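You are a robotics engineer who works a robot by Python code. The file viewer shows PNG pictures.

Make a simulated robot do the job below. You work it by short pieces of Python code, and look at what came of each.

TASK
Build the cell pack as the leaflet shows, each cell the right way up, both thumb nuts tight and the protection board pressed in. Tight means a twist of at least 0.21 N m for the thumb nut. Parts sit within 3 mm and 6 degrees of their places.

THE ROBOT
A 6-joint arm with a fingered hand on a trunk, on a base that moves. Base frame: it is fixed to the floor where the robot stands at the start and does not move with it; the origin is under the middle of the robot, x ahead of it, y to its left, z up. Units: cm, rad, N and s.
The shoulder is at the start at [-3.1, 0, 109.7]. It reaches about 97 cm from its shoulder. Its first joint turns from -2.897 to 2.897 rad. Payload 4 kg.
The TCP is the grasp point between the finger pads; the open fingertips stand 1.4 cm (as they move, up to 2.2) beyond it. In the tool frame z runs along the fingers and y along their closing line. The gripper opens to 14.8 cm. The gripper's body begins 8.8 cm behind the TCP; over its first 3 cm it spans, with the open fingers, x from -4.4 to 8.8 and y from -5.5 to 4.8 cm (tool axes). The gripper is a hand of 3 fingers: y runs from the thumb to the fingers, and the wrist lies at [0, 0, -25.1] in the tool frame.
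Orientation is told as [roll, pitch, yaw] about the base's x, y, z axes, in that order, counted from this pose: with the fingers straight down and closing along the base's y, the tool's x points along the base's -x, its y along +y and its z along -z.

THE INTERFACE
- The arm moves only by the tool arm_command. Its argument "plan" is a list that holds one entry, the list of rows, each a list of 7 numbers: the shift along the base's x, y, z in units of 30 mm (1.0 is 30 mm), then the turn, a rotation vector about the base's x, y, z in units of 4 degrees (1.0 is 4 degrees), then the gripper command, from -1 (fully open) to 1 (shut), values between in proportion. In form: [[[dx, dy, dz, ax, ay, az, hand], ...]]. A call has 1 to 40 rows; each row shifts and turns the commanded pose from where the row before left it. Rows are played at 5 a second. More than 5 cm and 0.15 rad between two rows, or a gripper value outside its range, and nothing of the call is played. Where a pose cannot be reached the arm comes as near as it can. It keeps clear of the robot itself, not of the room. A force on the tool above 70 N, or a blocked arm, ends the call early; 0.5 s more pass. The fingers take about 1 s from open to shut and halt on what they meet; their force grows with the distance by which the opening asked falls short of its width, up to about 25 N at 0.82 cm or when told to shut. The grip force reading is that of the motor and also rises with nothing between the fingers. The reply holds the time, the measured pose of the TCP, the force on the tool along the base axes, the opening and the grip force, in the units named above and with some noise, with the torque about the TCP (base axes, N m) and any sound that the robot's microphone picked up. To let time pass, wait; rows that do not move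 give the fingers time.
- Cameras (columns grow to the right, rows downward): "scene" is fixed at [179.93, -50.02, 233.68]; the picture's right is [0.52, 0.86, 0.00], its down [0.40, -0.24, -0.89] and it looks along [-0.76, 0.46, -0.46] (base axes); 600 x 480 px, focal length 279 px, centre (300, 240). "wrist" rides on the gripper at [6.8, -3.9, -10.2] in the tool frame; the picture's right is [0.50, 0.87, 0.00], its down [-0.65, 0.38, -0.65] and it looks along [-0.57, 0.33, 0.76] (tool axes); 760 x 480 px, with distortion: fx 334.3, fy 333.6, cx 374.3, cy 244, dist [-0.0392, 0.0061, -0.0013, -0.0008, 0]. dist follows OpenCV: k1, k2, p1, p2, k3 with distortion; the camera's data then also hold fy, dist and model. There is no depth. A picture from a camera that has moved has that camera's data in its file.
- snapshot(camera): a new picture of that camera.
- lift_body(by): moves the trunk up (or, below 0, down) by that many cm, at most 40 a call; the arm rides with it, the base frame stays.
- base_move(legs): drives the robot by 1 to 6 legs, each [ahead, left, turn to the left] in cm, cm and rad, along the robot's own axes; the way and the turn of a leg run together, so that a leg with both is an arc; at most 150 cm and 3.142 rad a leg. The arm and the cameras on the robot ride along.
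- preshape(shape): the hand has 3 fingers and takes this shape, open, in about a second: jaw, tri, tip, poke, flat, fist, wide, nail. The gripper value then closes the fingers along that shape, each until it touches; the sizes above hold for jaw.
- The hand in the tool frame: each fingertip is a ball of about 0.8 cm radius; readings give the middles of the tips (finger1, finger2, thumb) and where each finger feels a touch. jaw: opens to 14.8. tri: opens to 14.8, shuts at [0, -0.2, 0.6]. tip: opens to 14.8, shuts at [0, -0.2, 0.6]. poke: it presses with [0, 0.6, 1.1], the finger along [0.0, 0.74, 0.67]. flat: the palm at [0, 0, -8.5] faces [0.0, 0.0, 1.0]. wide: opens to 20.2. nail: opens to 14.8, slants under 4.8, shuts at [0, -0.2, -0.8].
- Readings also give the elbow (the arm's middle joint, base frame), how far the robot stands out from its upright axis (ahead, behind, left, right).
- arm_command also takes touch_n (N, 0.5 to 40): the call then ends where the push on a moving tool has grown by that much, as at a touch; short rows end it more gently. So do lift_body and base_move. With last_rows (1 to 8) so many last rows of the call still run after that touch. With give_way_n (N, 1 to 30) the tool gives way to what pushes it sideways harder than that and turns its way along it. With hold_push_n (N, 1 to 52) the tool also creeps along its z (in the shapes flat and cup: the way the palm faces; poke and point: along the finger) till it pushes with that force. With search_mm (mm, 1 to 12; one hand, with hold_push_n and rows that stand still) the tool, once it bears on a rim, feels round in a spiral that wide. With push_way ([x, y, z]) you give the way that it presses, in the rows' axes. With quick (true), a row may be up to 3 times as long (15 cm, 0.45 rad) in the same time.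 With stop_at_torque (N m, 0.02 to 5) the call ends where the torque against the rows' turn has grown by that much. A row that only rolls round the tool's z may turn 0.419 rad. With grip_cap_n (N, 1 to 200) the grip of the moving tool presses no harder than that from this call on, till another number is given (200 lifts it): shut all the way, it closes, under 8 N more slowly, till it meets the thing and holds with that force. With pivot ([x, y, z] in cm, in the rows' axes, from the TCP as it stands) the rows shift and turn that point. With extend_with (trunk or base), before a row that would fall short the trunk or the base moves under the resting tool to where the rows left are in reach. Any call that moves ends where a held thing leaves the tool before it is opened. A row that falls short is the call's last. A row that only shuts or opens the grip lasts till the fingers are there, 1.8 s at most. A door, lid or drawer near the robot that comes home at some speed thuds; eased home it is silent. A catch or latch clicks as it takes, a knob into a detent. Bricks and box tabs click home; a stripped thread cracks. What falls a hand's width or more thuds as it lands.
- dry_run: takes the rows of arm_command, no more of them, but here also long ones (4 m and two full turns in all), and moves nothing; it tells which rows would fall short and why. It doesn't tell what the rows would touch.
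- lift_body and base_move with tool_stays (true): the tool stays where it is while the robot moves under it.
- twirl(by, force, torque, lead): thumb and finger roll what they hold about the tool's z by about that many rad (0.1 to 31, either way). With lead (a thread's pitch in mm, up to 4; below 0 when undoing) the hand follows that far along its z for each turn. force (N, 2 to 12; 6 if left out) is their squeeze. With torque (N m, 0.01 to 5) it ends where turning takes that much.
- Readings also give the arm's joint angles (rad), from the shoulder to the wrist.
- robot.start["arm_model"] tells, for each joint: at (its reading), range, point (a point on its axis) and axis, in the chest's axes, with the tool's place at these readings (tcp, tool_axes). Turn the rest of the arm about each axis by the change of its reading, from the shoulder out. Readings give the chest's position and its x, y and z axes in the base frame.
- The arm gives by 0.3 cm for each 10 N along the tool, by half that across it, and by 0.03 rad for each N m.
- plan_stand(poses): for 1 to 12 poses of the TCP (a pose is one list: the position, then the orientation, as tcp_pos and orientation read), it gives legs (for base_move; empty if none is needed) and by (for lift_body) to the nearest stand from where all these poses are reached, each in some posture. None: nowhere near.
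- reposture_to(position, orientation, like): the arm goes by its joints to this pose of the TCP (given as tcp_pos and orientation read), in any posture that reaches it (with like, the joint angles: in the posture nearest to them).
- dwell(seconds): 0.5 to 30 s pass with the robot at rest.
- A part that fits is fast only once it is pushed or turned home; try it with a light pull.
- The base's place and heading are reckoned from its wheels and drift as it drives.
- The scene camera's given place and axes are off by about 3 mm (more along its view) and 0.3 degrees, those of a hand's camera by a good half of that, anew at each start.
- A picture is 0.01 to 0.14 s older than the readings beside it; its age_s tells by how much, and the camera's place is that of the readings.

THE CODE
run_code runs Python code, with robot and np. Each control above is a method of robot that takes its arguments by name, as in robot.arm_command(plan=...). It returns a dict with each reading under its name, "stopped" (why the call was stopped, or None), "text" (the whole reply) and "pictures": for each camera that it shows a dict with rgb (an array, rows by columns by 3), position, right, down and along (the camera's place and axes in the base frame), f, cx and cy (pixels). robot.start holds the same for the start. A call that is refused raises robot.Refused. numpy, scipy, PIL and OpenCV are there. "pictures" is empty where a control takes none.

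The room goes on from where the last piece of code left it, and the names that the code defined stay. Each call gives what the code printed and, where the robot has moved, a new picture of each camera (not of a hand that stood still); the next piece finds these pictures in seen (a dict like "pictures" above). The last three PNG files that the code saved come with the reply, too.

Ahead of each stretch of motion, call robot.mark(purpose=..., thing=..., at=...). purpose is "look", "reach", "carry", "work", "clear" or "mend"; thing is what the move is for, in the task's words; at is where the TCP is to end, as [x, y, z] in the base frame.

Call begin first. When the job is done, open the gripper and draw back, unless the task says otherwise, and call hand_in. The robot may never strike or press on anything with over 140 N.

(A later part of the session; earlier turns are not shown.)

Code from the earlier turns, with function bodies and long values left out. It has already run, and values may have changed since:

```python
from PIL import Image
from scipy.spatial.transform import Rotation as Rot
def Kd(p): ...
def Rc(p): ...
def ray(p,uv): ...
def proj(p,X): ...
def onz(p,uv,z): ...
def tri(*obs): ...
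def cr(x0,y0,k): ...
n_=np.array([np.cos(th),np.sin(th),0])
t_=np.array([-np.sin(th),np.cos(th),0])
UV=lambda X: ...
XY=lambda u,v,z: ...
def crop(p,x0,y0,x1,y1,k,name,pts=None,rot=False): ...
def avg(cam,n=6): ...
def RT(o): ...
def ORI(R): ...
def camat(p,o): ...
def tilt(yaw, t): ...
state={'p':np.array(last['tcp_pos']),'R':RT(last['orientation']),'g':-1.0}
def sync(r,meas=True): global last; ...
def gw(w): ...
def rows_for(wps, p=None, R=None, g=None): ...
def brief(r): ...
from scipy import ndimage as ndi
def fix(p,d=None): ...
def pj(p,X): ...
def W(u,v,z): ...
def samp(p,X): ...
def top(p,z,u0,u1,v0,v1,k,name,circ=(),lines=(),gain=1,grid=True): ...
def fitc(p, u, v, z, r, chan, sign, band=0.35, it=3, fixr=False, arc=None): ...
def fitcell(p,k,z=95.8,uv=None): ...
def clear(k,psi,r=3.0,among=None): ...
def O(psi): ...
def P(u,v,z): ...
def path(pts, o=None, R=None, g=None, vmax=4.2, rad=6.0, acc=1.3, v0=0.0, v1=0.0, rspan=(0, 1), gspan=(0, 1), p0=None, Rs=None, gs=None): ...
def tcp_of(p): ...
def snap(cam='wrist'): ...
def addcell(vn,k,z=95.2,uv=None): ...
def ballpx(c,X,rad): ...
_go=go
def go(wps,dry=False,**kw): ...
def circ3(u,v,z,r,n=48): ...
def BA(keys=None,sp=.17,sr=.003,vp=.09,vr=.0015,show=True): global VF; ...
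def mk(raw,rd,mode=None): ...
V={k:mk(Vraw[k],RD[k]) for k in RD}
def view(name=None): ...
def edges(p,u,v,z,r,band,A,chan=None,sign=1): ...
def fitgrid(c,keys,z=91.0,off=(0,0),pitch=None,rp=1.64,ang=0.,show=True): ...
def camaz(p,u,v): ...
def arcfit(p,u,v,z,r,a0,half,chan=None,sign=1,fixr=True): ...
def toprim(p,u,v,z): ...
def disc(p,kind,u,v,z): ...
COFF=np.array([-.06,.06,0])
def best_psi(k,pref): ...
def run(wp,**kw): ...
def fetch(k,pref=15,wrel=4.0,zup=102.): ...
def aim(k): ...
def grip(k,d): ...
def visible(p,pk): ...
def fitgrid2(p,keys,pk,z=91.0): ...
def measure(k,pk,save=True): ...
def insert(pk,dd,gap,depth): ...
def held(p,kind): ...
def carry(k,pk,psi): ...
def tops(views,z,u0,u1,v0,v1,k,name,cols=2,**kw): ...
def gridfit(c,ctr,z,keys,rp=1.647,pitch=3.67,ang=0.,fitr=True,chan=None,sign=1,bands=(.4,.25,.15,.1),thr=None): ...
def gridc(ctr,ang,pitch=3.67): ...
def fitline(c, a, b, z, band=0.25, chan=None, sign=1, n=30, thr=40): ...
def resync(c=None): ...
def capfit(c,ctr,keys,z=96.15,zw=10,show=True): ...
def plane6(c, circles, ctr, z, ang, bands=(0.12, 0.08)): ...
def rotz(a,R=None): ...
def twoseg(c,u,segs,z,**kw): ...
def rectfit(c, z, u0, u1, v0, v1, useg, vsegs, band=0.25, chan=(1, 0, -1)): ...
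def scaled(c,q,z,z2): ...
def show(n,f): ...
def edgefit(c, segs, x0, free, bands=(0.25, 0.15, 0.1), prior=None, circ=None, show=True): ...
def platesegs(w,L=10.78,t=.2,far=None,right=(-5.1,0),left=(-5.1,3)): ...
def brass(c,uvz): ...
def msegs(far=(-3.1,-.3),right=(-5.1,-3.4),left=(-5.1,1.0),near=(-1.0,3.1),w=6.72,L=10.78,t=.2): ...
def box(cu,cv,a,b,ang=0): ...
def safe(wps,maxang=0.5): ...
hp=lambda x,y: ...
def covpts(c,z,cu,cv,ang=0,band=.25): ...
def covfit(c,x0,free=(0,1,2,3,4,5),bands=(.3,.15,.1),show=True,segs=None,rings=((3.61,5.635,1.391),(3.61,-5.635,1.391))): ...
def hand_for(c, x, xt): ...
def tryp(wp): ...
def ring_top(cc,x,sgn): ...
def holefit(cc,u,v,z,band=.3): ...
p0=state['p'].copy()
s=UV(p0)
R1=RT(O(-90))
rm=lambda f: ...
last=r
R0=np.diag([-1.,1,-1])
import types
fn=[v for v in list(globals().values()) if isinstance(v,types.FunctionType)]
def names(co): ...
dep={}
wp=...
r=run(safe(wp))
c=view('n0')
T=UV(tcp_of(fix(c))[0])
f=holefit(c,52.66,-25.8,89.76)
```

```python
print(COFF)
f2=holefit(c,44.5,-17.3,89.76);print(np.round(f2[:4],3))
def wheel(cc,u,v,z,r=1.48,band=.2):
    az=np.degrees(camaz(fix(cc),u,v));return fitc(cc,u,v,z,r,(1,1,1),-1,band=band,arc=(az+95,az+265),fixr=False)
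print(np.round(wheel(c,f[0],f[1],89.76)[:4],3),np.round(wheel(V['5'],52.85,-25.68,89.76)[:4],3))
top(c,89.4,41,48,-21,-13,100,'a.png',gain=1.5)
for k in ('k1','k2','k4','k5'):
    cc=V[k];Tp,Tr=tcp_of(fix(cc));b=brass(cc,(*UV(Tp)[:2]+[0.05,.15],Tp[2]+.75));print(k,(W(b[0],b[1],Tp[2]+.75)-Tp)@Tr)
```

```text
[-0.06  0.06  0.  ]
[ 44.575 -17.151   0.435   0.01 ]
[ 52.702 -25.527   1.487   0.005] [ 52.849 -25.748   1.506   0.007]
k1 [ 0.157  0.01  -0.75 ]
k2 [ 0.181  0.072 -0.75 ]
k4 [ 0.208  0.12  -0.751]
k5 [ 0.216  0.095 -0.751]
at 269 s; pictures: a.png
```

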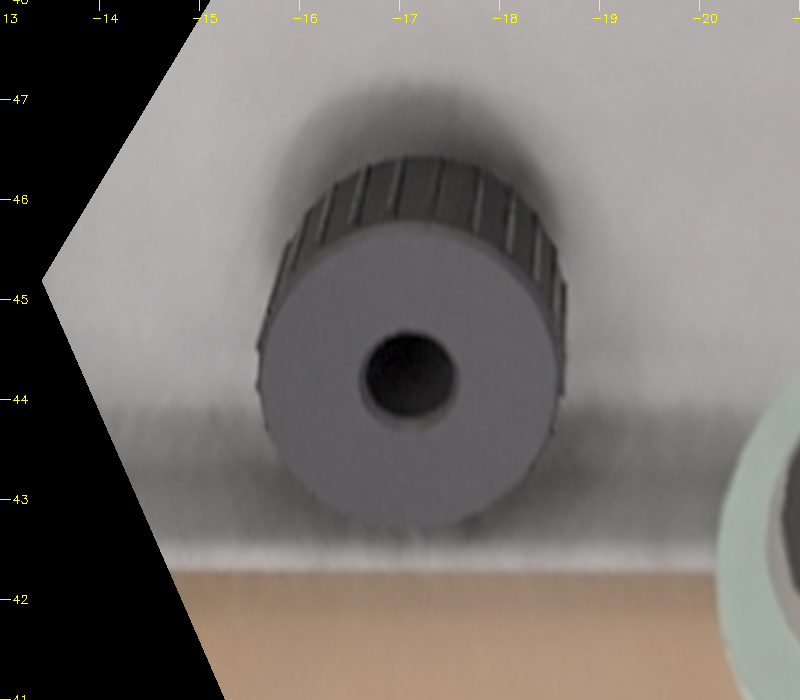

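```python
p0=state['p'].copy();d=W(52.70-T[0],-25.55-T[1],90.05-T[2])
r=run(safe([dict(p=p0+d*np.array([.9,.9,.3])),dict(p=p0+d*np.array([1,1,.7])),dict(p=p0+d)]),touch_n=3)
if r['stopped']: sync(r)
else:
    r=go([dict(g=1),dict(n=3)],grip_cap_n=10)
c=view('n1');T=UV(tcp_of(fix(c))[0]);print(T,c['tips'])
f=holefit(c,52.7,-25.55,89.76);print(np.round(f[:4],3))
top(c,89.76,49,56.5,-29.5,-22,100,'a.png',gain=1.8,circ=[(f[0],f[1],1.5),(T[0],T[1],.05)])
```

```text
t 270.4 tcp [57.23, -12.6, 89.93] uv [ 52.723 -25.579  89.93 ] o [0.001, 0.0, -2.379] F [-1.0, -0.3, 0.3] T [0.01, 0.02, 0.02] w 4.33 gf 0.1 stop None
  tips [[2.51, 1.5, 0.64], [-2.53, 1.38, 0.58], [-0.05, -2.93, 0.63]] q [0.314, 0.716, 0.0, 1.728, 0.037, 0.63, 0.585] {}
  err [-0.167  0.052 -0.026]
t 272.1 tcp [57.24, -12.61, 89.95] uv [ 52.731 -25.591  89.95 ] o [0.003, 0.0, -2.379] F [0.2, 0.4, 0.2] T [-0.01, -0.02, 0.02] w 2.77 gf 9.5 stop None
  tips [[1.78, 0.97, 0.53], [-1.66, 0.89, 0.55], [0.02, -2.12, 0.55]] q [0.314, 0.716, 0.0, 1.73, 0.035, 0.63, 0.585] {'touch': [[1.38, 0.75, 0.53], [-1.2, 0.67, 0.52], [0.11, -1.6, 0.48]]}
  err [-0.16   0.04  -0.006]
[ 52.692 -25.605  90.068] [[ 1.78  0.97  0.53]
 [-1.66  0.89  0.55]
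 [ 0.02 -2.12  0.55]]
[ 52.712 -25.389   0.446   0.009]
at 272 s; pictures: scene, wrist, a.png
```

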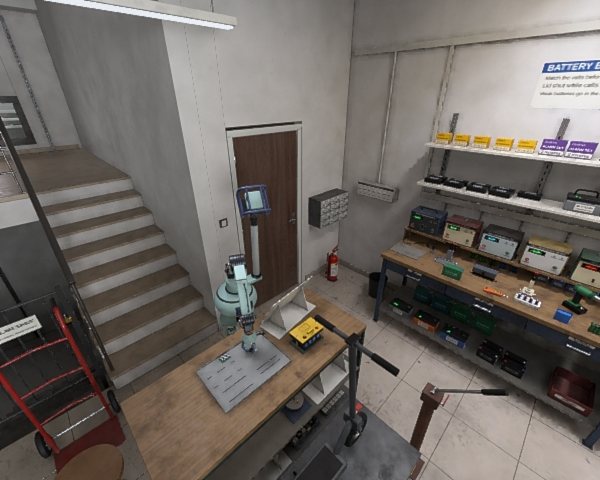

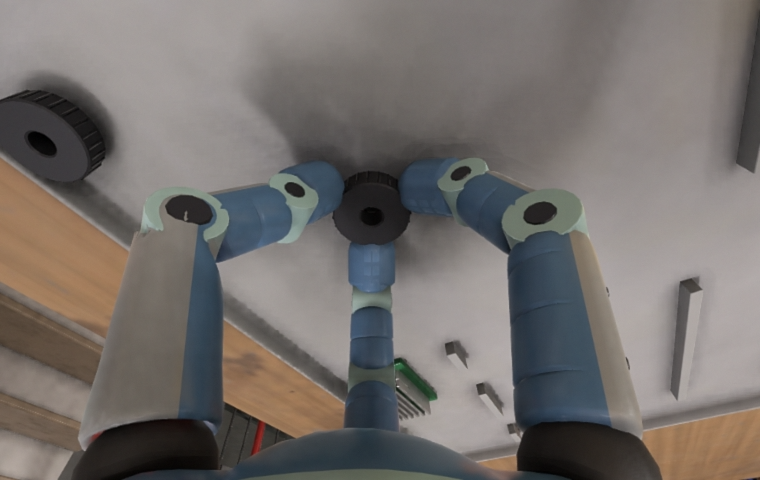

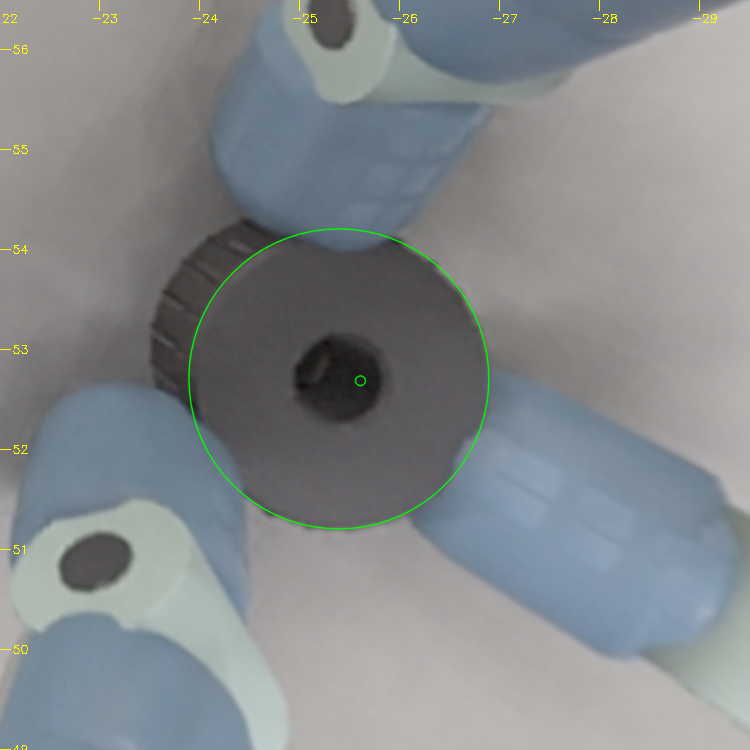

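```python
Tp,Tr=tcp_of(fix(c));NOFF=(W(f[0],f[1],89.76)-Tp)@Tr;print(NOFF)
robot.mark(purpose='carry',thing='thumb nut',at=list(P(71.2,14.55,100.8)))
s=UV(state['p']);Rn=RT(O(-110));e=UV(P(71.25,14.62,104)-Rn@np.array([NOFF[0],NOFF[1],0]))
wp=path([P(s[0],s[1],95),P(68,-14,102.8),P(e[0],e[1],104.3)],R=Rn,vmax=4.2,rad=5.0,acc=1.2,rspan=(.15,.9))
for w in wp: print(np.round(UV(w['p']),1),end=' ')
r=run(safe(wp))
c=view('n2');T=UV(tcp_of(fix(c))[0]);print(T,c['tips'])
f=holefit(c,T[0],T[1]+.2,T[2]-NOFF[2]);print(np.round(f[:4],3))
top(c,99.2,69,73.5,12.5,17,150,'a.png',gain=1.2,circ=[(f[0],f[1],.3)])
```

```text
[ 0.126 -0.177  0.308]
[ 52.9 -25.6  90.8] [ 53.2 -25.4  92.7] [ 54.6 -24.3  95.3] [ 57.4 -22.2  97.3] [ 60.4 -19.8  98.9] [ 63.4 -17.5 100.4] [ 66.2 -14.9 101.9] [ 68.1 -11.4 102.8] [ 68.8  -7.4 103.1] [ 69.3  -3.3 103.4] [ 69.7   0.7 103.6] [ 70.2   4.8 103.8] [ 70.7   8.9 104. ] [ 71.1  11.9 104.2] [ 71.3  13.7 104.3] [ 71.4  14.4 104.3] t 275.7 tcp [65.95, 30.64, 104.35] uv [ 71.272  14.442 104.35 ] o [0.005, -0.001, -1.677] F [0.1, 0.4, -0.5] T [-0.01, 0.01, 0.03] w 2.81 gf 10.0 stop None
  tips [[1.78, 0.97, 0.53], [-1.66, 0.89, 0.55], [0.02, -2.12, 0.55]] q [-0.389, 0.963, 0.0, 0.754, -0.028, 1.358, 0.62] {'touch': [[1.41, 0.79, 0.49], [-1.2, 0.59, 0.57], [0.12, -1.55, 0.52]]}
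  err [-0.101  0.001  0.05 ]
[ 71.219  14.399 104.294] [[ 1.78  0.97  0.53]
 [-1.66  0.89  0.55]
 [ 0.02 -2.12  0.55]]
[71.074 14.561  0.438  0.006]
at 276 s; pictures: scene, wrist, a.png
```

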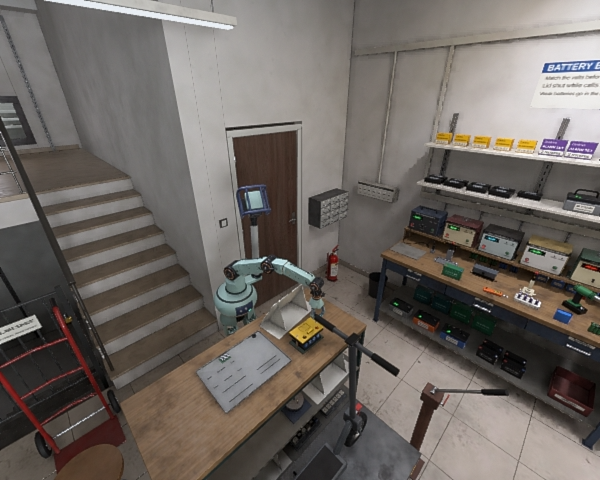

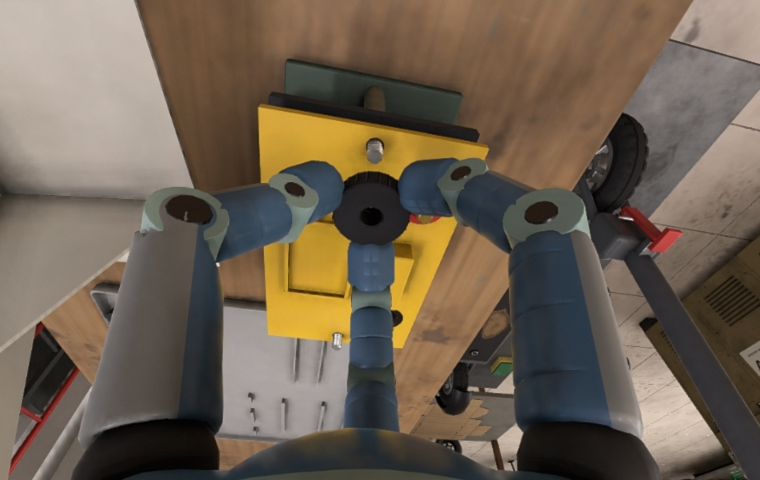

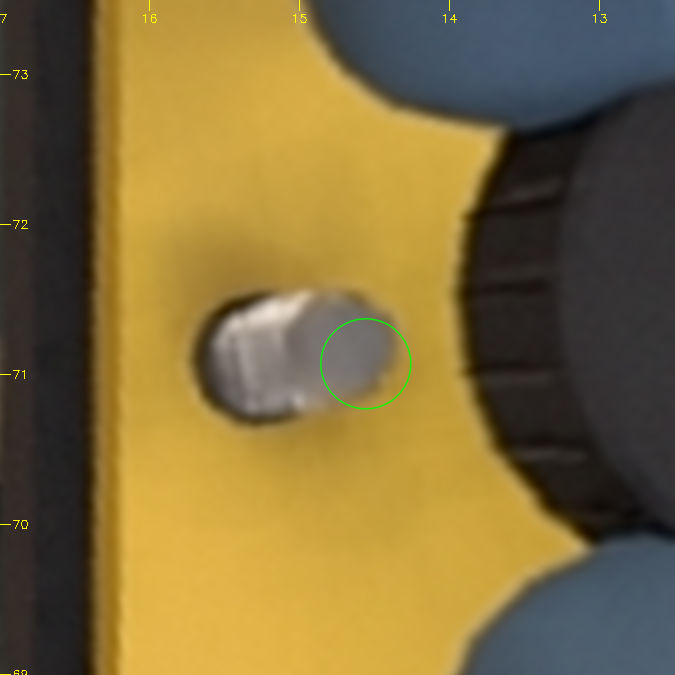

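```python
az=np.degrees(camaz(fix(c),71.2,14.65))
fb=fitc(c,71.2,14.65,98.0,.46,(1,1,-1),-1,band=.15,arc=(az-80,az+80),fixr=True);print('base',np.round(fb[:4],3))
ft=fitc(c,71.2,14.68,99.2,.3,(1,1,-2),-1,band=.15,arc=(az+110,az+250),fixr=True);print('tip',np.round(ft[:4],3))
tu=np.array([(fb[0]+ft[0])/2,(fb[1]+ft[1])/2]);dd=tu-np.array(f[:2]);print(dd)
assert np.linalg.norm(dd)<.3
p0=state['p'].copy();d=W(dd[0],dd[1],0)
r=run(safe([dict(p=p0+d*min(1,z/1.2)+[0,0,-z]) for z in (.6,1.5,2.3,2.7,3.0,3.25,3.5,3.75,4.0)]),touch_n=2)
if r['stopped']: sync(r)
c=view('n3');T=UV(tcp_of(fix(c))[0]);print(T,c['tips'])
f=holefit(c,T[0]-.14,T[1]+.16,T[2]-NOFF[2]);print(np.round(f[:4],3))
crop(c,300,140,450,270,6,'a.png')
```

```text
base [71.196 14.757  0.46   0.005]
tip [71.205 14.654  0.3    0.007]
[0.126 0.144]
t 278.4 tcp [66.05, 30.81, 100.64] uv [ 71.408  14.584 100.64 ] o [0.004, 0.003, -1.679] F [-0.2, -0.4, 0.5] T [0.0, 0.0, 0.01] w 2.73 gf 9.9 stop stopped in row 9: the force on the tool changed by as much as was asked; the commanded pose now lies on the row's line, as far along as the tool got
  tips [[1.78, 0.97, 0.53], [-1.74, 0.93, 0.55], [0.02, -2.12, 0.55]] q [-0.389, 0.998, 0.0, 0.794, -0.028, 1.283, 0.621] {'touch': [[1.37, 0.61, 0.46], [-1.19, 0.62, 0.6], [0.15, -1.63, 0.46]]}
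  err [0. 0. 0.]
[ 71.392  14.549 100.644] [[ 1.78  0.97  0.53]
 [-1.74  0.93  0.55]
 [ 0.02 -2.12  0.55]]
[71.239 14.746  0.433  0.005]
at 278 s; pictures: scene, wrist, a.png
```

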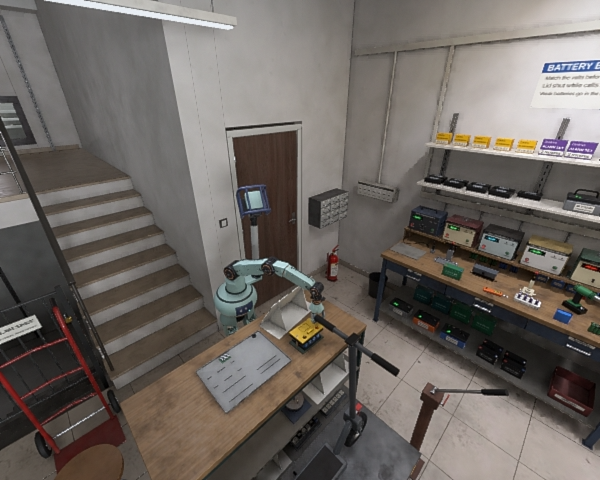

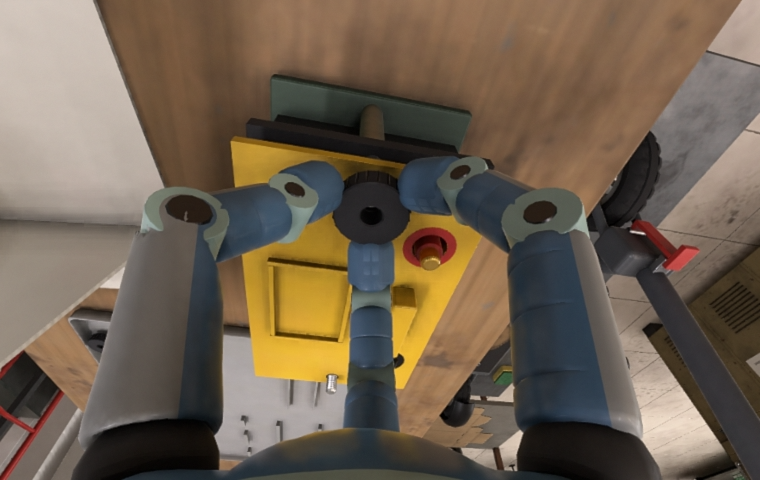

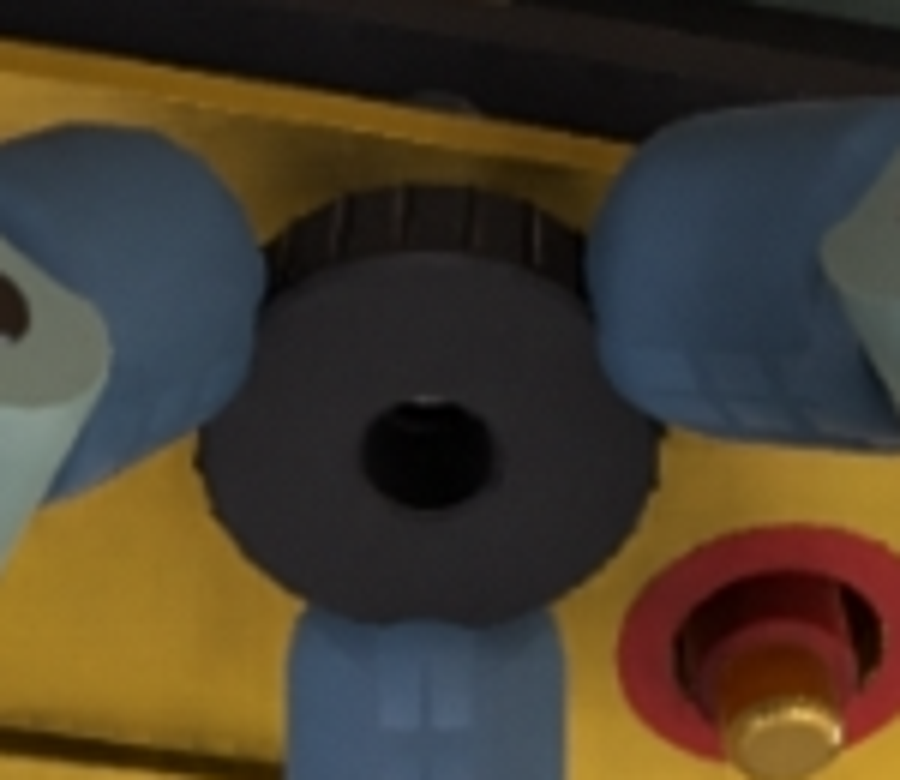

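```python
robot.mark(purpose='work',thing='thumb nut',at=list(P(71.4,14.55,99.9)))
def nutz(cc,u,v,z):
    # height of the nut's top from its hole, given the stud's axis
    f=holefit(cc,u,v,z,band=.2);o,dv=ray(fix(cc),f[4]);A=np.array([[1,-np.dot(dv,n_)],[0,-np.dot(dv,t_)]])
    ou=UV(o);du=UV(dv);s=((np.array([u,v])-ou[:2])@du[:2])/(du[:2]@du[:2]);return ou+s*du,f
SL=(71.239,14.746);print(nutz(c,*SL,100.33)[0])
r=robot.twirl(by=9.4,force=6,torque=0.25,lead=2.0);last=r;print(r['text'])
sync(r)
c=view('n4');T=UV(tcp_of(fix(c))[0]);print(T,c['tips'])
print(nutz(c,*SL,T[2]-.3))
crop(c,300,140,450,270,6,'a.png')
```

```text
[ 71.238  14.746 100.335]
clock: 315.6
tcp_pos: [65.94, 30.8, 100.59]
orientation: [-0.006, 0.003, -1.66]
ft_force: [0.2, -0.2, 0.0]
mean force: [0.32, 0.21, 0.91]
ft_torque: [-0.02, -0.01, 0.0]
width: 3.71
grip_force: 0.1
shape: tip
fingertips: [[2.28, 1.36, 0.61], [-2.32, 1.33, 0.53], [0.0, -2.74, 0.64]]
joint angles: [-0.389, 1.004, 0.0, 0.784, -0.021, 1.293, 0.6]
elbow: [36.01, 14.3, 131.55]
trunk travel left (down, up): [-31.6, 0.1]
robot x, y, heading: [6.4, -2.03, 0.113]
stands out: [68.3, 26.0, 36.1, 26.0]
chest position: [2.74, -2.78, 117.1]
chest axes: [[0.9907, 0.1168, -0.0691], [-0.1171, 0.9931, 0.0], [0.0686, 0.0081, 0.9976]]
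stops so far: 1
fingers rolled: 9.407
strokes: 5
[ 71.307  14.691 100.556] [[ 2.28  1.36  0.61]
 [-2.32  1.33  0.53]
 [ 0.   -2.74  0.64]]
(array([71.206, 14.74 , 99.924]), (np.float64(71.16389258253912), np.float64(14.971495097060489), np.float64(0.2547114492104458), 0.03932992864389423, array([371.657, 213.913])))
at 316 s; pictures: scene, wrist, a.png
```

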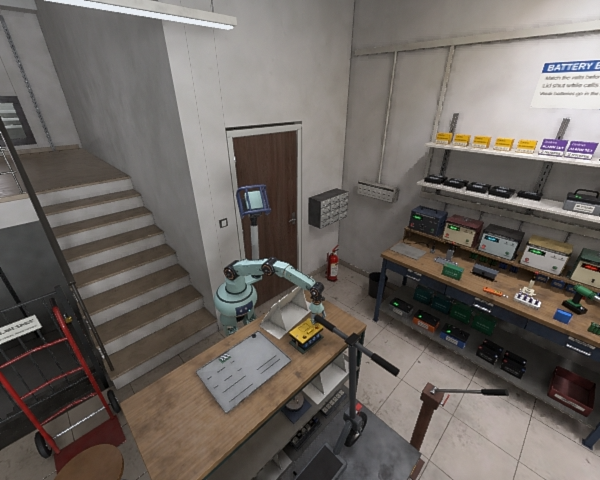

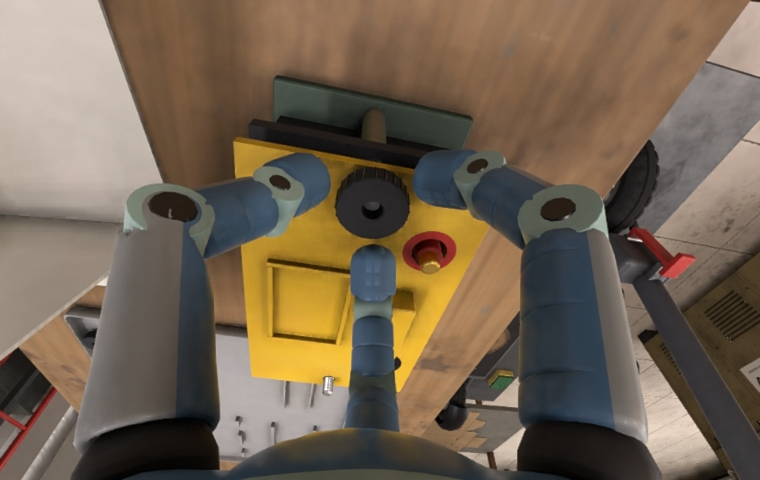

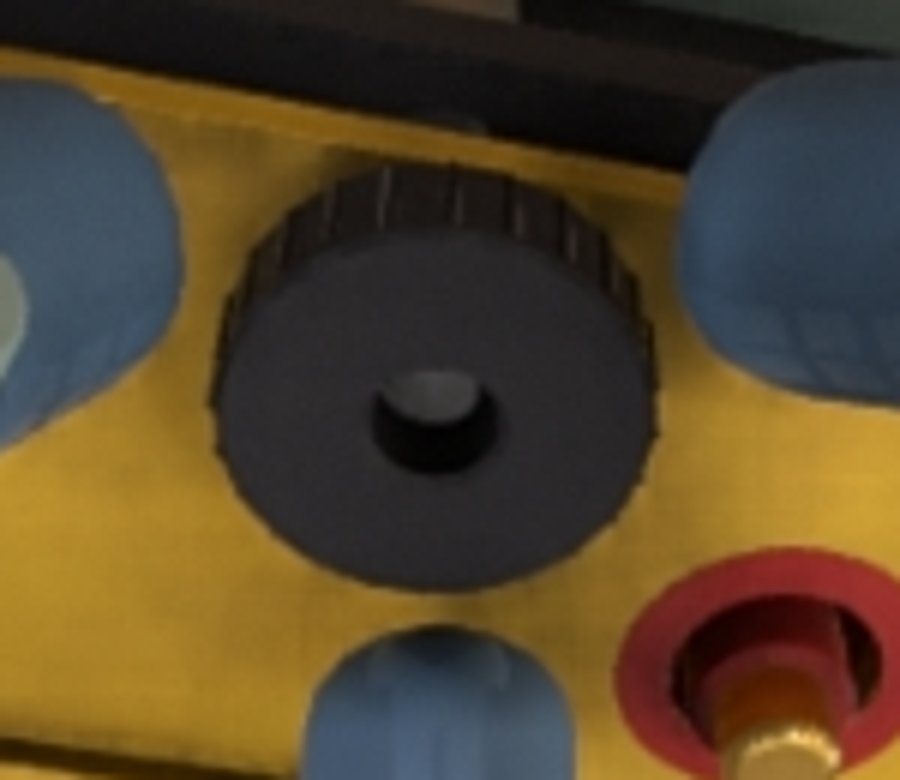

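```python
def nutz(cc,u,v,z,arc=(110,250)):
    az=np.degrees(camaz(fix(cc),u,v))
    f=fitc(cc,u,v,z,1.49,(1,1,0),-1,band=.4,arc=(az+arc[0],az+arc[1]),fixr=True,it=4)
    for _ in range(2):
        o,dv=ray(fix(cc),f[4]);ou=UV(o);du=UV(dv);s=((np.array([u,v])-ou[:2])@du[:2])/(du[:2]@du[:2]);q=ou+s*du
        f=fitc(cc,q[0],q[1],q[2],1.49,(1,1,0),-1,band=.15,arc=(az+arc[0],az+arc[1]),fixr=True)
    return q,f[3]
def stud_here(cc,sg,guess=(71.2,5.85,98.0,0,0,0)):
    x=covfit(cc,guess,free=(0,1,5),bands=(.3,.15,.1),segs=[((-5.5,9.795),(-2,9.795)),((2,9.795),(4,9.795)),((-5.98,4),(-5.98,-9)),((-5.5,-9.795),(-1,-9.795))],rings=((3.61,5.635,1.391),));return x
for k in ('n3','n4'):
    x=stud_here(V[k],1);s=x[:2]+8.77*np.array([-np.sin(x[5]),np.cos(x[5])]);print(k,s,nutz(V[k],*s,100.3 if k=='n3' else 100.0,arc=(100,260)))
tops([V['n3'],V['n4']],100.0,69,73.5,12.5,17,130,'a.png',cols=2,gain=1.8)
print({k:v for k,v in r.items() if k not in('pictures','text')})
```

```text
cover [71.24   5.959 98.   ] [0.    0.    0.445] [(13, 0.08), (3, -1.41), (52, -0.08), (20, -0.45), (35, 0.04)]
n3 [71.236 14.729] (array([ 71.246,  14.731, 100.324]), 0.004866689088744325)
cover [71.222  6.021 98.   ] [0.    0.    0.423] [(9, -0.01), (2, -0.38), (54, -0.1), (20, -0.47), (36, -0.13)]
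n4 [71.218 14.791] (array([71.206, 14.789, 99.727]), 0.00665998828207004)
{'stopped': None, 'clock': 315.6, 'tcp_pos': [65.94, 30.8, 100.59], 'orientation': [-0.006, 0.003, -1.66], 'ft_force': [0.2, -0.2, 0.0], 'mean force': [0.32, 0.21, 0.91], 'ft_torque': [-0.02, -0.01, 0.0], 'width': 3.71, 'grip_force': 0.1, 'shape': 'tip', 'fingertips': [[2.28, 1.36, 0.61], [-2.32, 1.33, 0.53], [0.0, -2.74, 0.64]], 'joint angles': [-0.389, 1.004, 0.0, 0.784, -0.021, 1.293, 0.6], 'elbow': [36.01, 14.3, 131.55], 'trunk travel left (down, up)': [-31.6, 0.1], 'robot x, y, heading': [6.4, -2.03, 0.113], 'stands out': [68.3, 26.0, 36.1, 26.0], 'chest position': [2.74, -2.78, 117.1], 'chest axes': [[0.9907, 0.1168, -0.0691], [-0.1171, 0.9931, 0.0], [0.0686, 0.0081, 0.9976]], 'stops so far': 1, 'fingers rolled': 9.407, 'strokes': 5}
at 316 s; pictures: a.png
```

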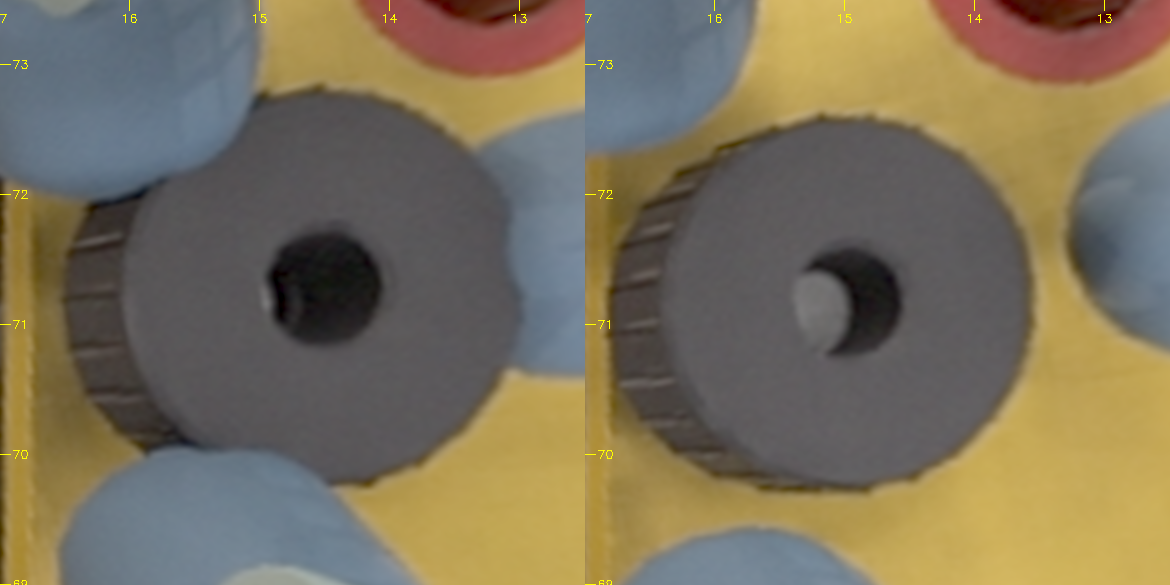

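```python
def roll(ang,n,**kw):
    # ang>0: clockwise from above (tightening)
    ax=state['R'][:,2];rv=ax*ang/n/np.radians(4)
    global last
    r=robot.arm_command(plan=[[[0,0,0,*map(float,rv),float(state['g'])]]*n],**kw);last=r
    if r['stopped'] or 'hold_push_n' in kw or 'out of reach' in r['text']: sync(r)
    else: state['R']=Rot.from_rotvec(ax*ang).as_matrix()@state['R']
    print('t',r['clock'],'uv',np.round(UV(r['tcp_pos']),2),'o',r['orientation'],'F',r['ft_force'],'T',r['ft_torque'],'w',r['width'],'gf',r['grip_force'],'J7',r['joint angles'][-1],'stop',r['stopped'],[l for l in r['text'].split('\n') if 'sound' in l or 'heard' in l or 'touch' in l or 'reach' in l])
    return r
state['g']=gw(3.8)
p0=state['p'].copy();Rv=RT([0,0,last['orientation'][2]])
r=go(safe([dict(p=p0+W(-.05,.08,-.3),R=Rv),dict(p=p0+W(-.05,.08,-.63))]),touch_n=3)
assert not r['stopped']
r=roll(-2.4,6)
c=view('n5');T=UV(tcp_of(fix(c))[0]);print(T,c['tips'])
f=fitc(c,71.22,14.75,99.73,1.49,(1,1,0),-1,band=.3,arc=(np.degrees(camaz(fix(c),71.2,14.7))+100,np.degrees(camaz(fix(c),71.2,14.7))+260),fixr=True);print(np.round(f[:4],3))
```

```text
t 316.2 tcp [65.9, 30.76, 100.05] uv [ 71.251  14.57  100.05 ] o [0.002, -0.002, -1.659] F [0.1, -0.2, -0.2] T [0.02, -0.03, -0.01] w 3.71 gf 0.1 stop None
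  tips [[2.28, 1.36, 0.61], [-2.32, 1.33, 0.53], [0.0, -2.74, 0.64]] q [-0.391, 1.002, 0.0, 0.803, -0.03, 1.272, 0.606] {}
  err [ 0.002 -0.11   0.09 ]
t 317.8 uv [71.29 14.73 99.92] o [0.005, -0.001, 0.743] F [0.5, 0.0, 0.2] T [0.01, 0.0, 0.01] w 3.71 gf 0.1 J7 -1.803 stop None []
[71.3   14.691 99.895] [[ 2.28  1.36  0.61]
 [-2.32  1.33  0.53]
 [ 0.   -2.74  0.64]]
[71.311 14.326  1.49   0.007]
at 318 s; pictures: scene, wrist
```

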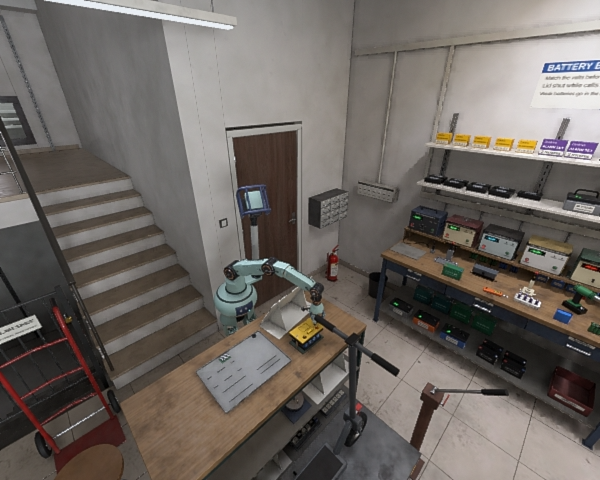

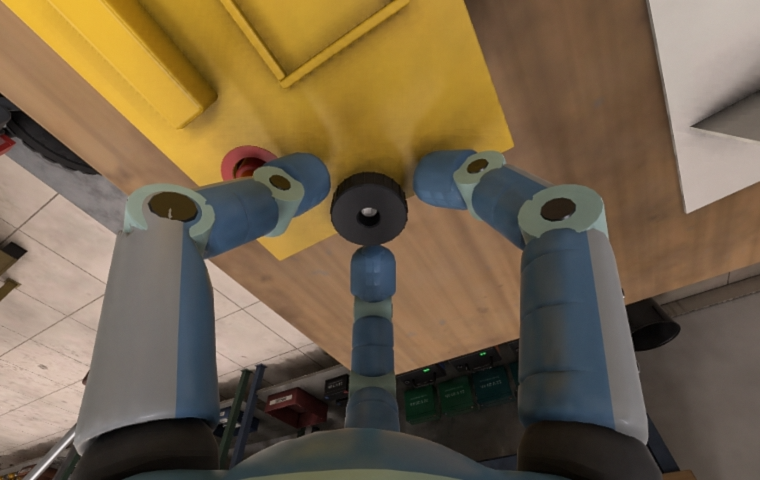

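```python
r=go([dict(p=state['p']+W(.03,-.08,0),g=1),dict(n=3)],grip_cap_n=9)
r=roll(4.4,22,stop_at_torque=0.14,hold_push_n=2)
print(r['text'])
c=view('n6');T=UV(tcp_of(fix(c))[0]);print(T,c['tips'])
crop(c,300,140,450,270,6,'a.png')
```

```text
t 319.2 tcp [65.89, 30.88, 99.91] uv [71.269 14.689 99.91 ] o [0.006, -0.001, 0.738] F [-0.4, 0.4, -0.2] T [-0.02, 0.01, 0.01] w 2.56 gf 6.0 stop None
  tips [[1.69, 1.05, 0.63], [-1.79, 1.01, 0.63], [-0.03, -2.07, 0.63]] q [-0.387, 1.005, 0.0, 0.799, -0.021, 1.274, -1.798] {'touch': [[1.17, 0.7, 0.65], [-1.25, 0.71, 0.56], [-0.09, -1.5, 0.57]]}
  err [-0.01   0.089 -0.05 ]
t 324.2 uv [71.32 14.4  99.76] o [0.0, -0.003, 2.621] F [1.3, -0.5, 0.4] T [0.01, 0.04, 0.01] w 2.48 gf 8.5 J7 2.604 stop None ['touch: [[1.17, 0.66, 0.54], [-1.41, 0.69, 0.6], [-0.1, -1.48, 0.6]]']
clock: 324.2
tcp_pos: [66.01, 30.61, 99.76]
orientation: [0.0, -0.003, 2.621]
ft_force: [1.3, -0.5, 0.4]
ft_torque: [0.01, 0.04, 0.01]
width: 2.48
grip_force: 8.5
shape: tip
fingertips: [[1.69, 1.05, 0.63], [-1.79, 1.01, 0.63], [-0.03, -2.07, 0.63]]
touch: [[1.17, 0.66, 0.54], [-1.41, 0.69, 0.6], [-0.1, -1.48, 0.6]]
joint angles: [-0.389, 1.009, 0.0, 0.796, -0.028, 1.276, 2.604]
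elbow: [36.23, 13.97, 131.57]
joints allow a turn about the tool's z of: [0.349, -5.585]
trunk travel left (down, up): [-31.6, 0.1]
robot x, y, heading: [6.4, -2.03, 0.113]
stands out: [74.0, 26.0, 34.9, 26.0]
chest position: [2.75, -2.8, 117.1]
chest axes: [[0.9908, 0.1167, -0.0692], [-0.117, 0.9931, 0.0002], [0.0687, 0.0079, 0.9976]]
stops so far: 1
[71.339 14.468 99.773] [[ 1.69  1.05  0.63]
 [-1.79  1.01  0.63]
 [-0.03 -2.07  0.63]]
at 324 s; pictures: scene, wrist, a.png
```

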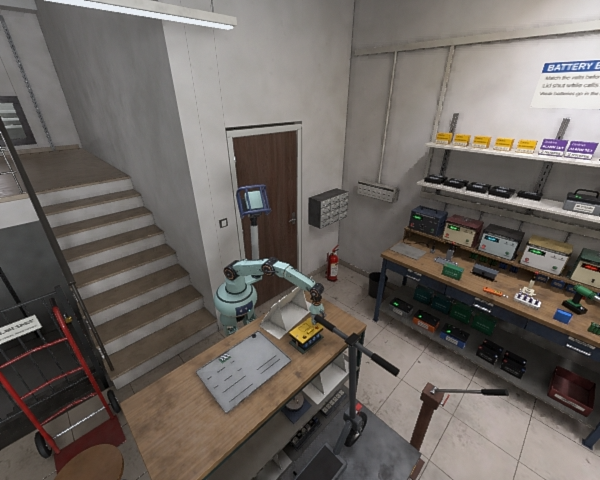

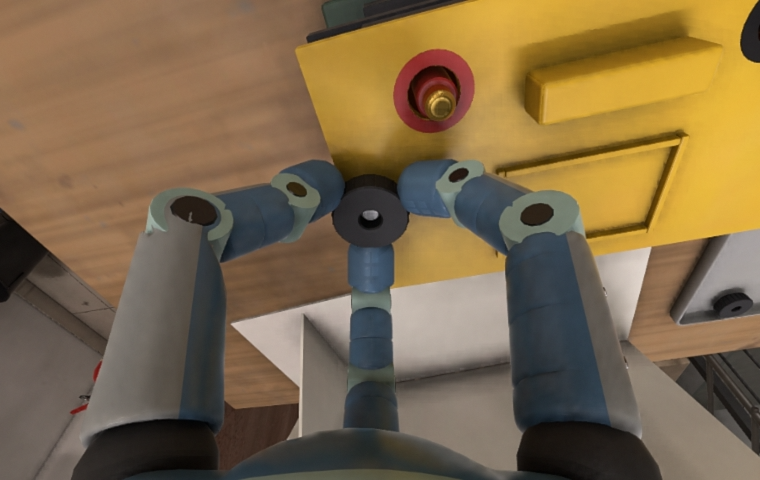

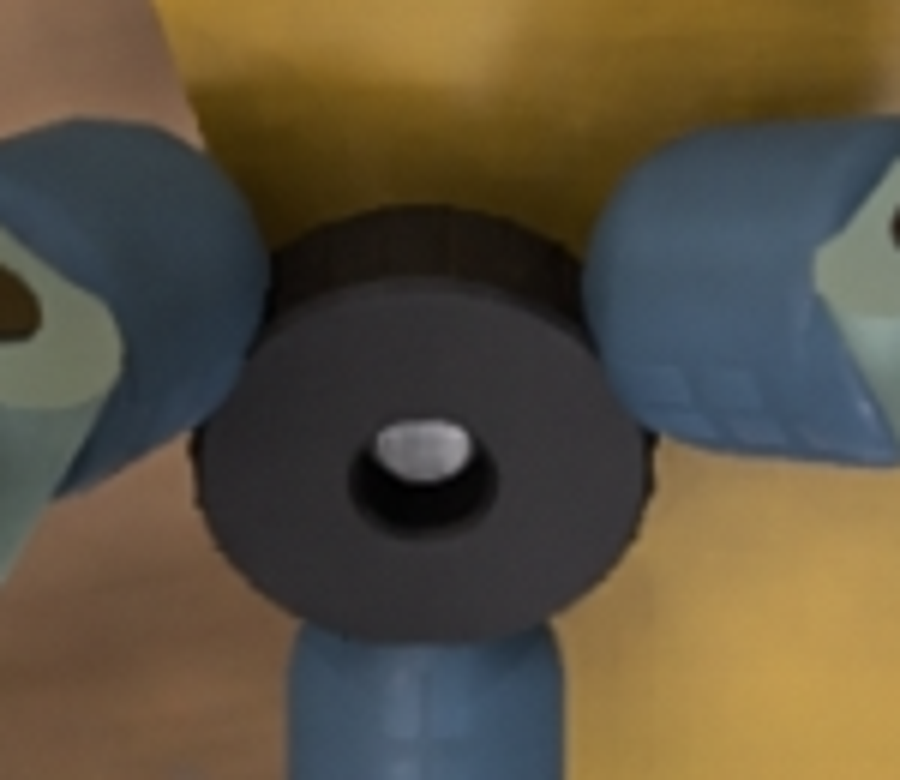

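```python
def nutview(cc,name,z):
    Tt=UV(tcp_of(fix(cc))[0]);az=camaz(fix(cc),Tt[0],Tt[1]);e=np.array([np.cos(az),np.sin(az)])
    g=Tt[:2]+.2*e
    f=fitc(cc,g[0],g[1],z,1.49,(1,1,0),-1,band=.4,arc=(np.degrees(az)+95,np.degrees(az)+265),fixr=True,it=4)
    rs=np.linspace(-1.9,2.4,216);off=np.linspace(-.06,.06,3);pe=np.array([-e[1],e[0]])
    Q=np.array(f[:2])+rs[:,None,None]*e+off[None,:,None]*pe;I=samp(fix(cc),W(Q[...,0],Q[...,1],z)).mean(1)
    G=ndi.gaussian_filter1d(I.mean(1),1.5,order=1);pk=[(round(float(rs[i]),2),round(float(G[i]),1)) for i in range(2,len(G)-2) if abs(G[i])>.5 and abs(G[i])>=max(abs(G[i-2:i+3]))]
    cp=UV(fix(cc)['position']);print(name,np.round(f[:2],2),'tan',round(np.linalg.norm(cp[:2]-f[:2])/(cp[2]-z),3),pk)
nutview(V['n3'],'n3',100.32);nutview(V['n4'],'n4',99.73);nutview(V['n5'],'n5',99.73);nutview(V['n6'],'n6',99.6)
nutview(V['n1'],'n1',89.76)
```

```text
n3 [71.25 14.72] tan 0.727 [(-1.66, -1.5), (-1.4, -4.5), (-0.54, -1.5), (-0.42, -6.3), (0.18, 1.2), (0.28, -1.5), (0.42, 11.1), (0.5, -3.6), (1.42, 1.0), (1.52, -4.9), (1.98, 5.7), (2.1, -0.6), (2.22, 7.4), (2.34, 0.7)]
n4 [71.2  14.81] tan 0.692 [(-1.78, 13.7), (-1.5, -11.1), (-0.44, -6.4), (0.0, 9.5), (0.3, 1.0), (0.4, -5.3), (1.44, -2.1), (1.68, 0.5), (1.9, 10.5), (2.12, -10.6)]
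n5 [71.31 14.33] tan 0.732 [(-1.86, -0.8), (-1.4, 0.5), (-0.56, -2.9), (-0.46, -4.0), (0.0, 11.7), (0.14, 7.7), (0.3, 3.4), (0.4, -20.9), (1.44, -3.0), (1.78, -0.7), (1.9, 8.1), (2.16, 1.1), (2.34, 2.3)]
n6 [71.54 14.57] tan 0.744 [(-1.82, -0.8), (-1.46, -6.1), (-0.54, -4.6), (-0.46, -4.4), (-0.06, 19.1), (0.3, 3.6), (0.4, -17.0), (1.36, -2.2), (1.46, -3.7), (1.94, 5.7), (2.12, 1.0), (2.24, 1.3), (2.36, 1.4)]
n1 [ 52.68 -25.4 ] tan 0.733 [(-1.66, -1.6), (-1.4, -7.6), (-0.42, -5.3), (0.18, 2.1), (0.28, -2.1), (0.46, 5.9), (1.44, 1.0), (1.52, -2.8), (1.84, -0.6), (1.98, 7.3), (2.22, 0.9), (2.32, 1.0)]
at 324 s; pictures: none, as the robot has not moved
```

```python
def rewind(ang):
    r=go([dict(g=gw(3.8))])
    return roll(-ang,int(np.ceil(ang/.41)))
r=rewind(4.5)
r=go([dict(g=1),dict(n=3)],grip_cap_n=9)
r=roll(4.4,22,stop_at_torque=0.14)
c=view('n7');T=UV(tcp_of(fix(c))[0]);print(T,c['tips'])
nutview(c,'n7',99.5)
```

```text
t 325.2 tcp [65.98, 30.64, 99.74] uv [71.301 14.435 99.74 ] o [0.003, 0.001, 2.624] F [-0.1, -0.8, 0.6] T [0.01, -0.04, 0.02] w 3.74 gf 0.0 stop None
  tips [[2.29, 1.37, 0.63], [-2.39, 1.28, 0.54], [-0.02, -2.68, 0.57]] q [-0.389, 1.011, 0.0, 0.794, -0.028, 1.276, 2.602] {}
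  err [-0.022  0.036 -0.02 ]
t 327.9 uv [71.28 14.43 99.73] o [0.007, 0.003, 0.844] F [-0.7, 0.5, 0.0] T [0.0, 0.0, -0.03] w 3.74 gf 0.0 J7 -1.902 stop None []
t 329.1 tcp [65.99, 30.62, 99.71] uv [71.306 14.413 99.71 ] o [0.005, 0.004, 0.839] F [1.0, 0.8, 0.8] T [0.03, -0.03, 0.0] w 2.38 gf 6.4 stop None
  tips [[1.83, 1.06, 0.63], [-1.75, 1.09, 0.53], [0.01, -1.95, 0.61]] q [-0.387, 1.011, 0.0, 0.794, -0.023, 1.278, -1.899] {'touch': [[1.18, 0.8, 0.62], [-1.25, 0.78, 0.56], [0.04, -1.39, 0.65]]}
  err [-0.017  0.014 -0.05 ]
t 334.4 uv [71.33 14.56 99.74] o [0.001, -0.003, 2.727] F [1.8, 0.7, 0.4] T [0.06, -0.04, -0.01] w 2.39 gf 7.2 J7 2.499 stop None ['touch: [[1.3, 0.82, 0.47], [-1.3, 0.77, 0.64], [-0.05, -1.47, 0.55]]']
[71.325 14.614 99.772] [[ 1.8   1.04  0.43]
 [-1.82  1.04  0.66]
 [ 0.01 -1.95  0.61]]
n7 [71.45 14.69] tan 0.744 [(-1.82, -0.6), (-1.7, 0.5), (-1.48, -5.7), (-0.46, -4.4), (-0.1, 10.8), (0.12, -5.4), (0.44, 4.6), (1.26, 0.5), (1.4, -2.1), (1.5, -3.6), (1.98, 5.4), (2.16, 1.0), (2.36, 1.0)]
at 334 s; pictures: scene, wrist
```

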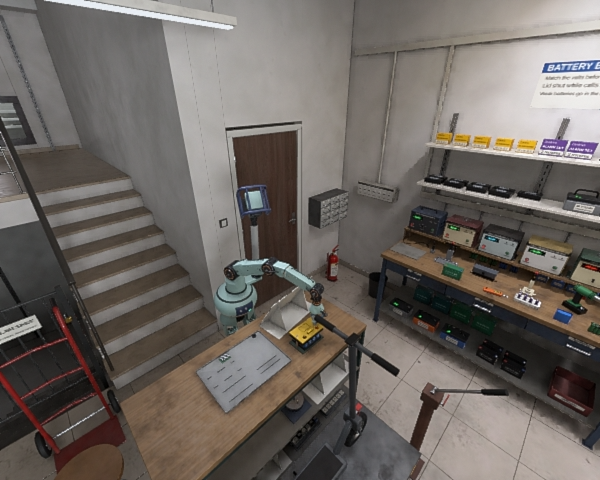

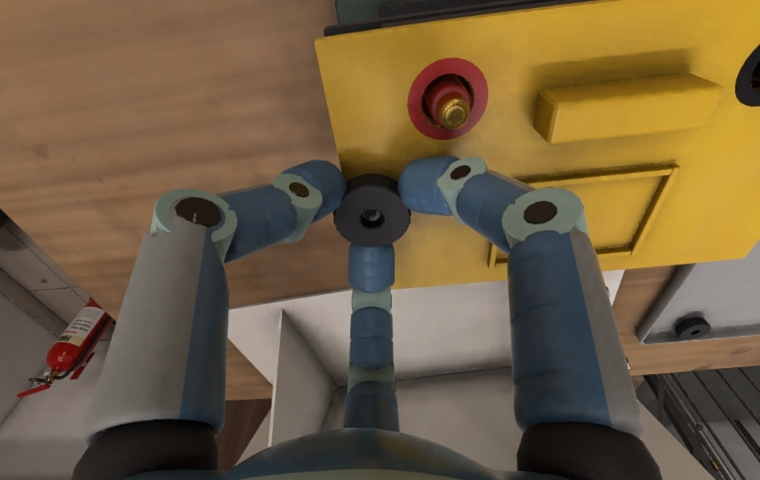

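```python
def prof(cc,u,v,z,name):
    f=fitc(cc,u,v,z,1.49,(1,1,0),-1,band=.2,arc=(np.degrees(camaz(fix(cc),u,v))+110,np.degrees(camaz(fix(cc),u,v))+250),fixr=True,it=4) if name!='x' else (u,v)
    az=camaz(fix(cc),u,v);e=np.array([np.cos(az),np.sin(az)]);rs=np.linspace(-1.9,3.4,266);off=np.linspace(-.06,.06,3);pe=np.array([-e[1],e[0]])
    Q=np.array(f[:2])+rs[:,None,None]*e+off[None,:,None]*pe;I=samp(fix(cc),W(Q[...,0],Q[...,1],z)).mean(1)
    G=ndi.gaussian_filter1d(I.mean(1),1.5,order=1);pk=[(round(float(rs[i]),2),round(float(G[i]),1)) for i in range(2,len(G)-2) if abs(G[i])>.6 and abs(G[i])>=max(abs(G[i-2:i+3]))]
    cp=UV(fix(cc)['position']);print(name,np.round(f[:2],2),'tan',round(np.linalg.norm(cp[:2]-f[:2])/(cp[2]-z),3),pk)
prof(V['a_R1'],44.68,-17.28,89.76,'a_R1');prof(V['10'],52.8,-25.68,89.76,'10');prof(V['5'],52.85,-25.7,89.76,'5')
ims=[]
for k,(u,v) in (('c9',(52.8,-25.5)),('n6',(44.5,-17.4)),('n7',(44.5,-17.4))):
    q=pj(fix(V[k]),W(u,v,89.3)).astype(int);a=V[k]['rgb'][q[1]-22:q[1]+22,max(0,q[0]-26):q[0]+26]
    a=np.array(Image.fromarray(a).resize((a.shape[1]*9,a.shape[0]*9),Image.BICUBIC));a=(255*(a/255.)**(1/2.2)).astype(np.uint8)[::-1,::-1];ims.append(a);print(k,UV(fix(V[k])['position']))
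Image.fromarray(np.concatenate(ims,1)).save('a.png')
```

```text
a_R1 [ 44.67 -17.28] tan 0.294 [(-1.48, -13.1), (-0.46, -6.4), (-0.06, 4.7), (0.14, 0.7), (0.28, -0.8), (0.46, 4.7), (1.4, -5.5), (1.66, 9.3), (1.94, 1.4), (2.26, 0.8), (2.64, -0.7), (2.8, -8.6), (2.92, -9.9), (2.98, -10.5)]
10 [ 52.8  -25.67] tan 0.189 [(-1.66, -1.1), (-1.48, -14.0), (-0.48, -5.6), (-0.32, 0.7), (-0.18, 10.0), (0.14, -4.9), (0.46, 8.1), (1.18, -6.2), (1.3, -5.2)]
5 [ 52.84 -25.73] tan 0.4 [(-1.48, -6.4), (-0.48, -5.2), (0.06, 2.0), (0.44, 5.3), (1.42, -4.2), (1.76, 7.2), (2.02, 3.8), (2.2, 1.2), (2.58, 0.6), (2.92, -0.8)]
c9 [ 79.301   9.729 112.691]
n6 [ 78.993  12.631 109.948]
n7 [ 79.134  13.562 109.94 ]
at 334 s; pictures: a.png
```

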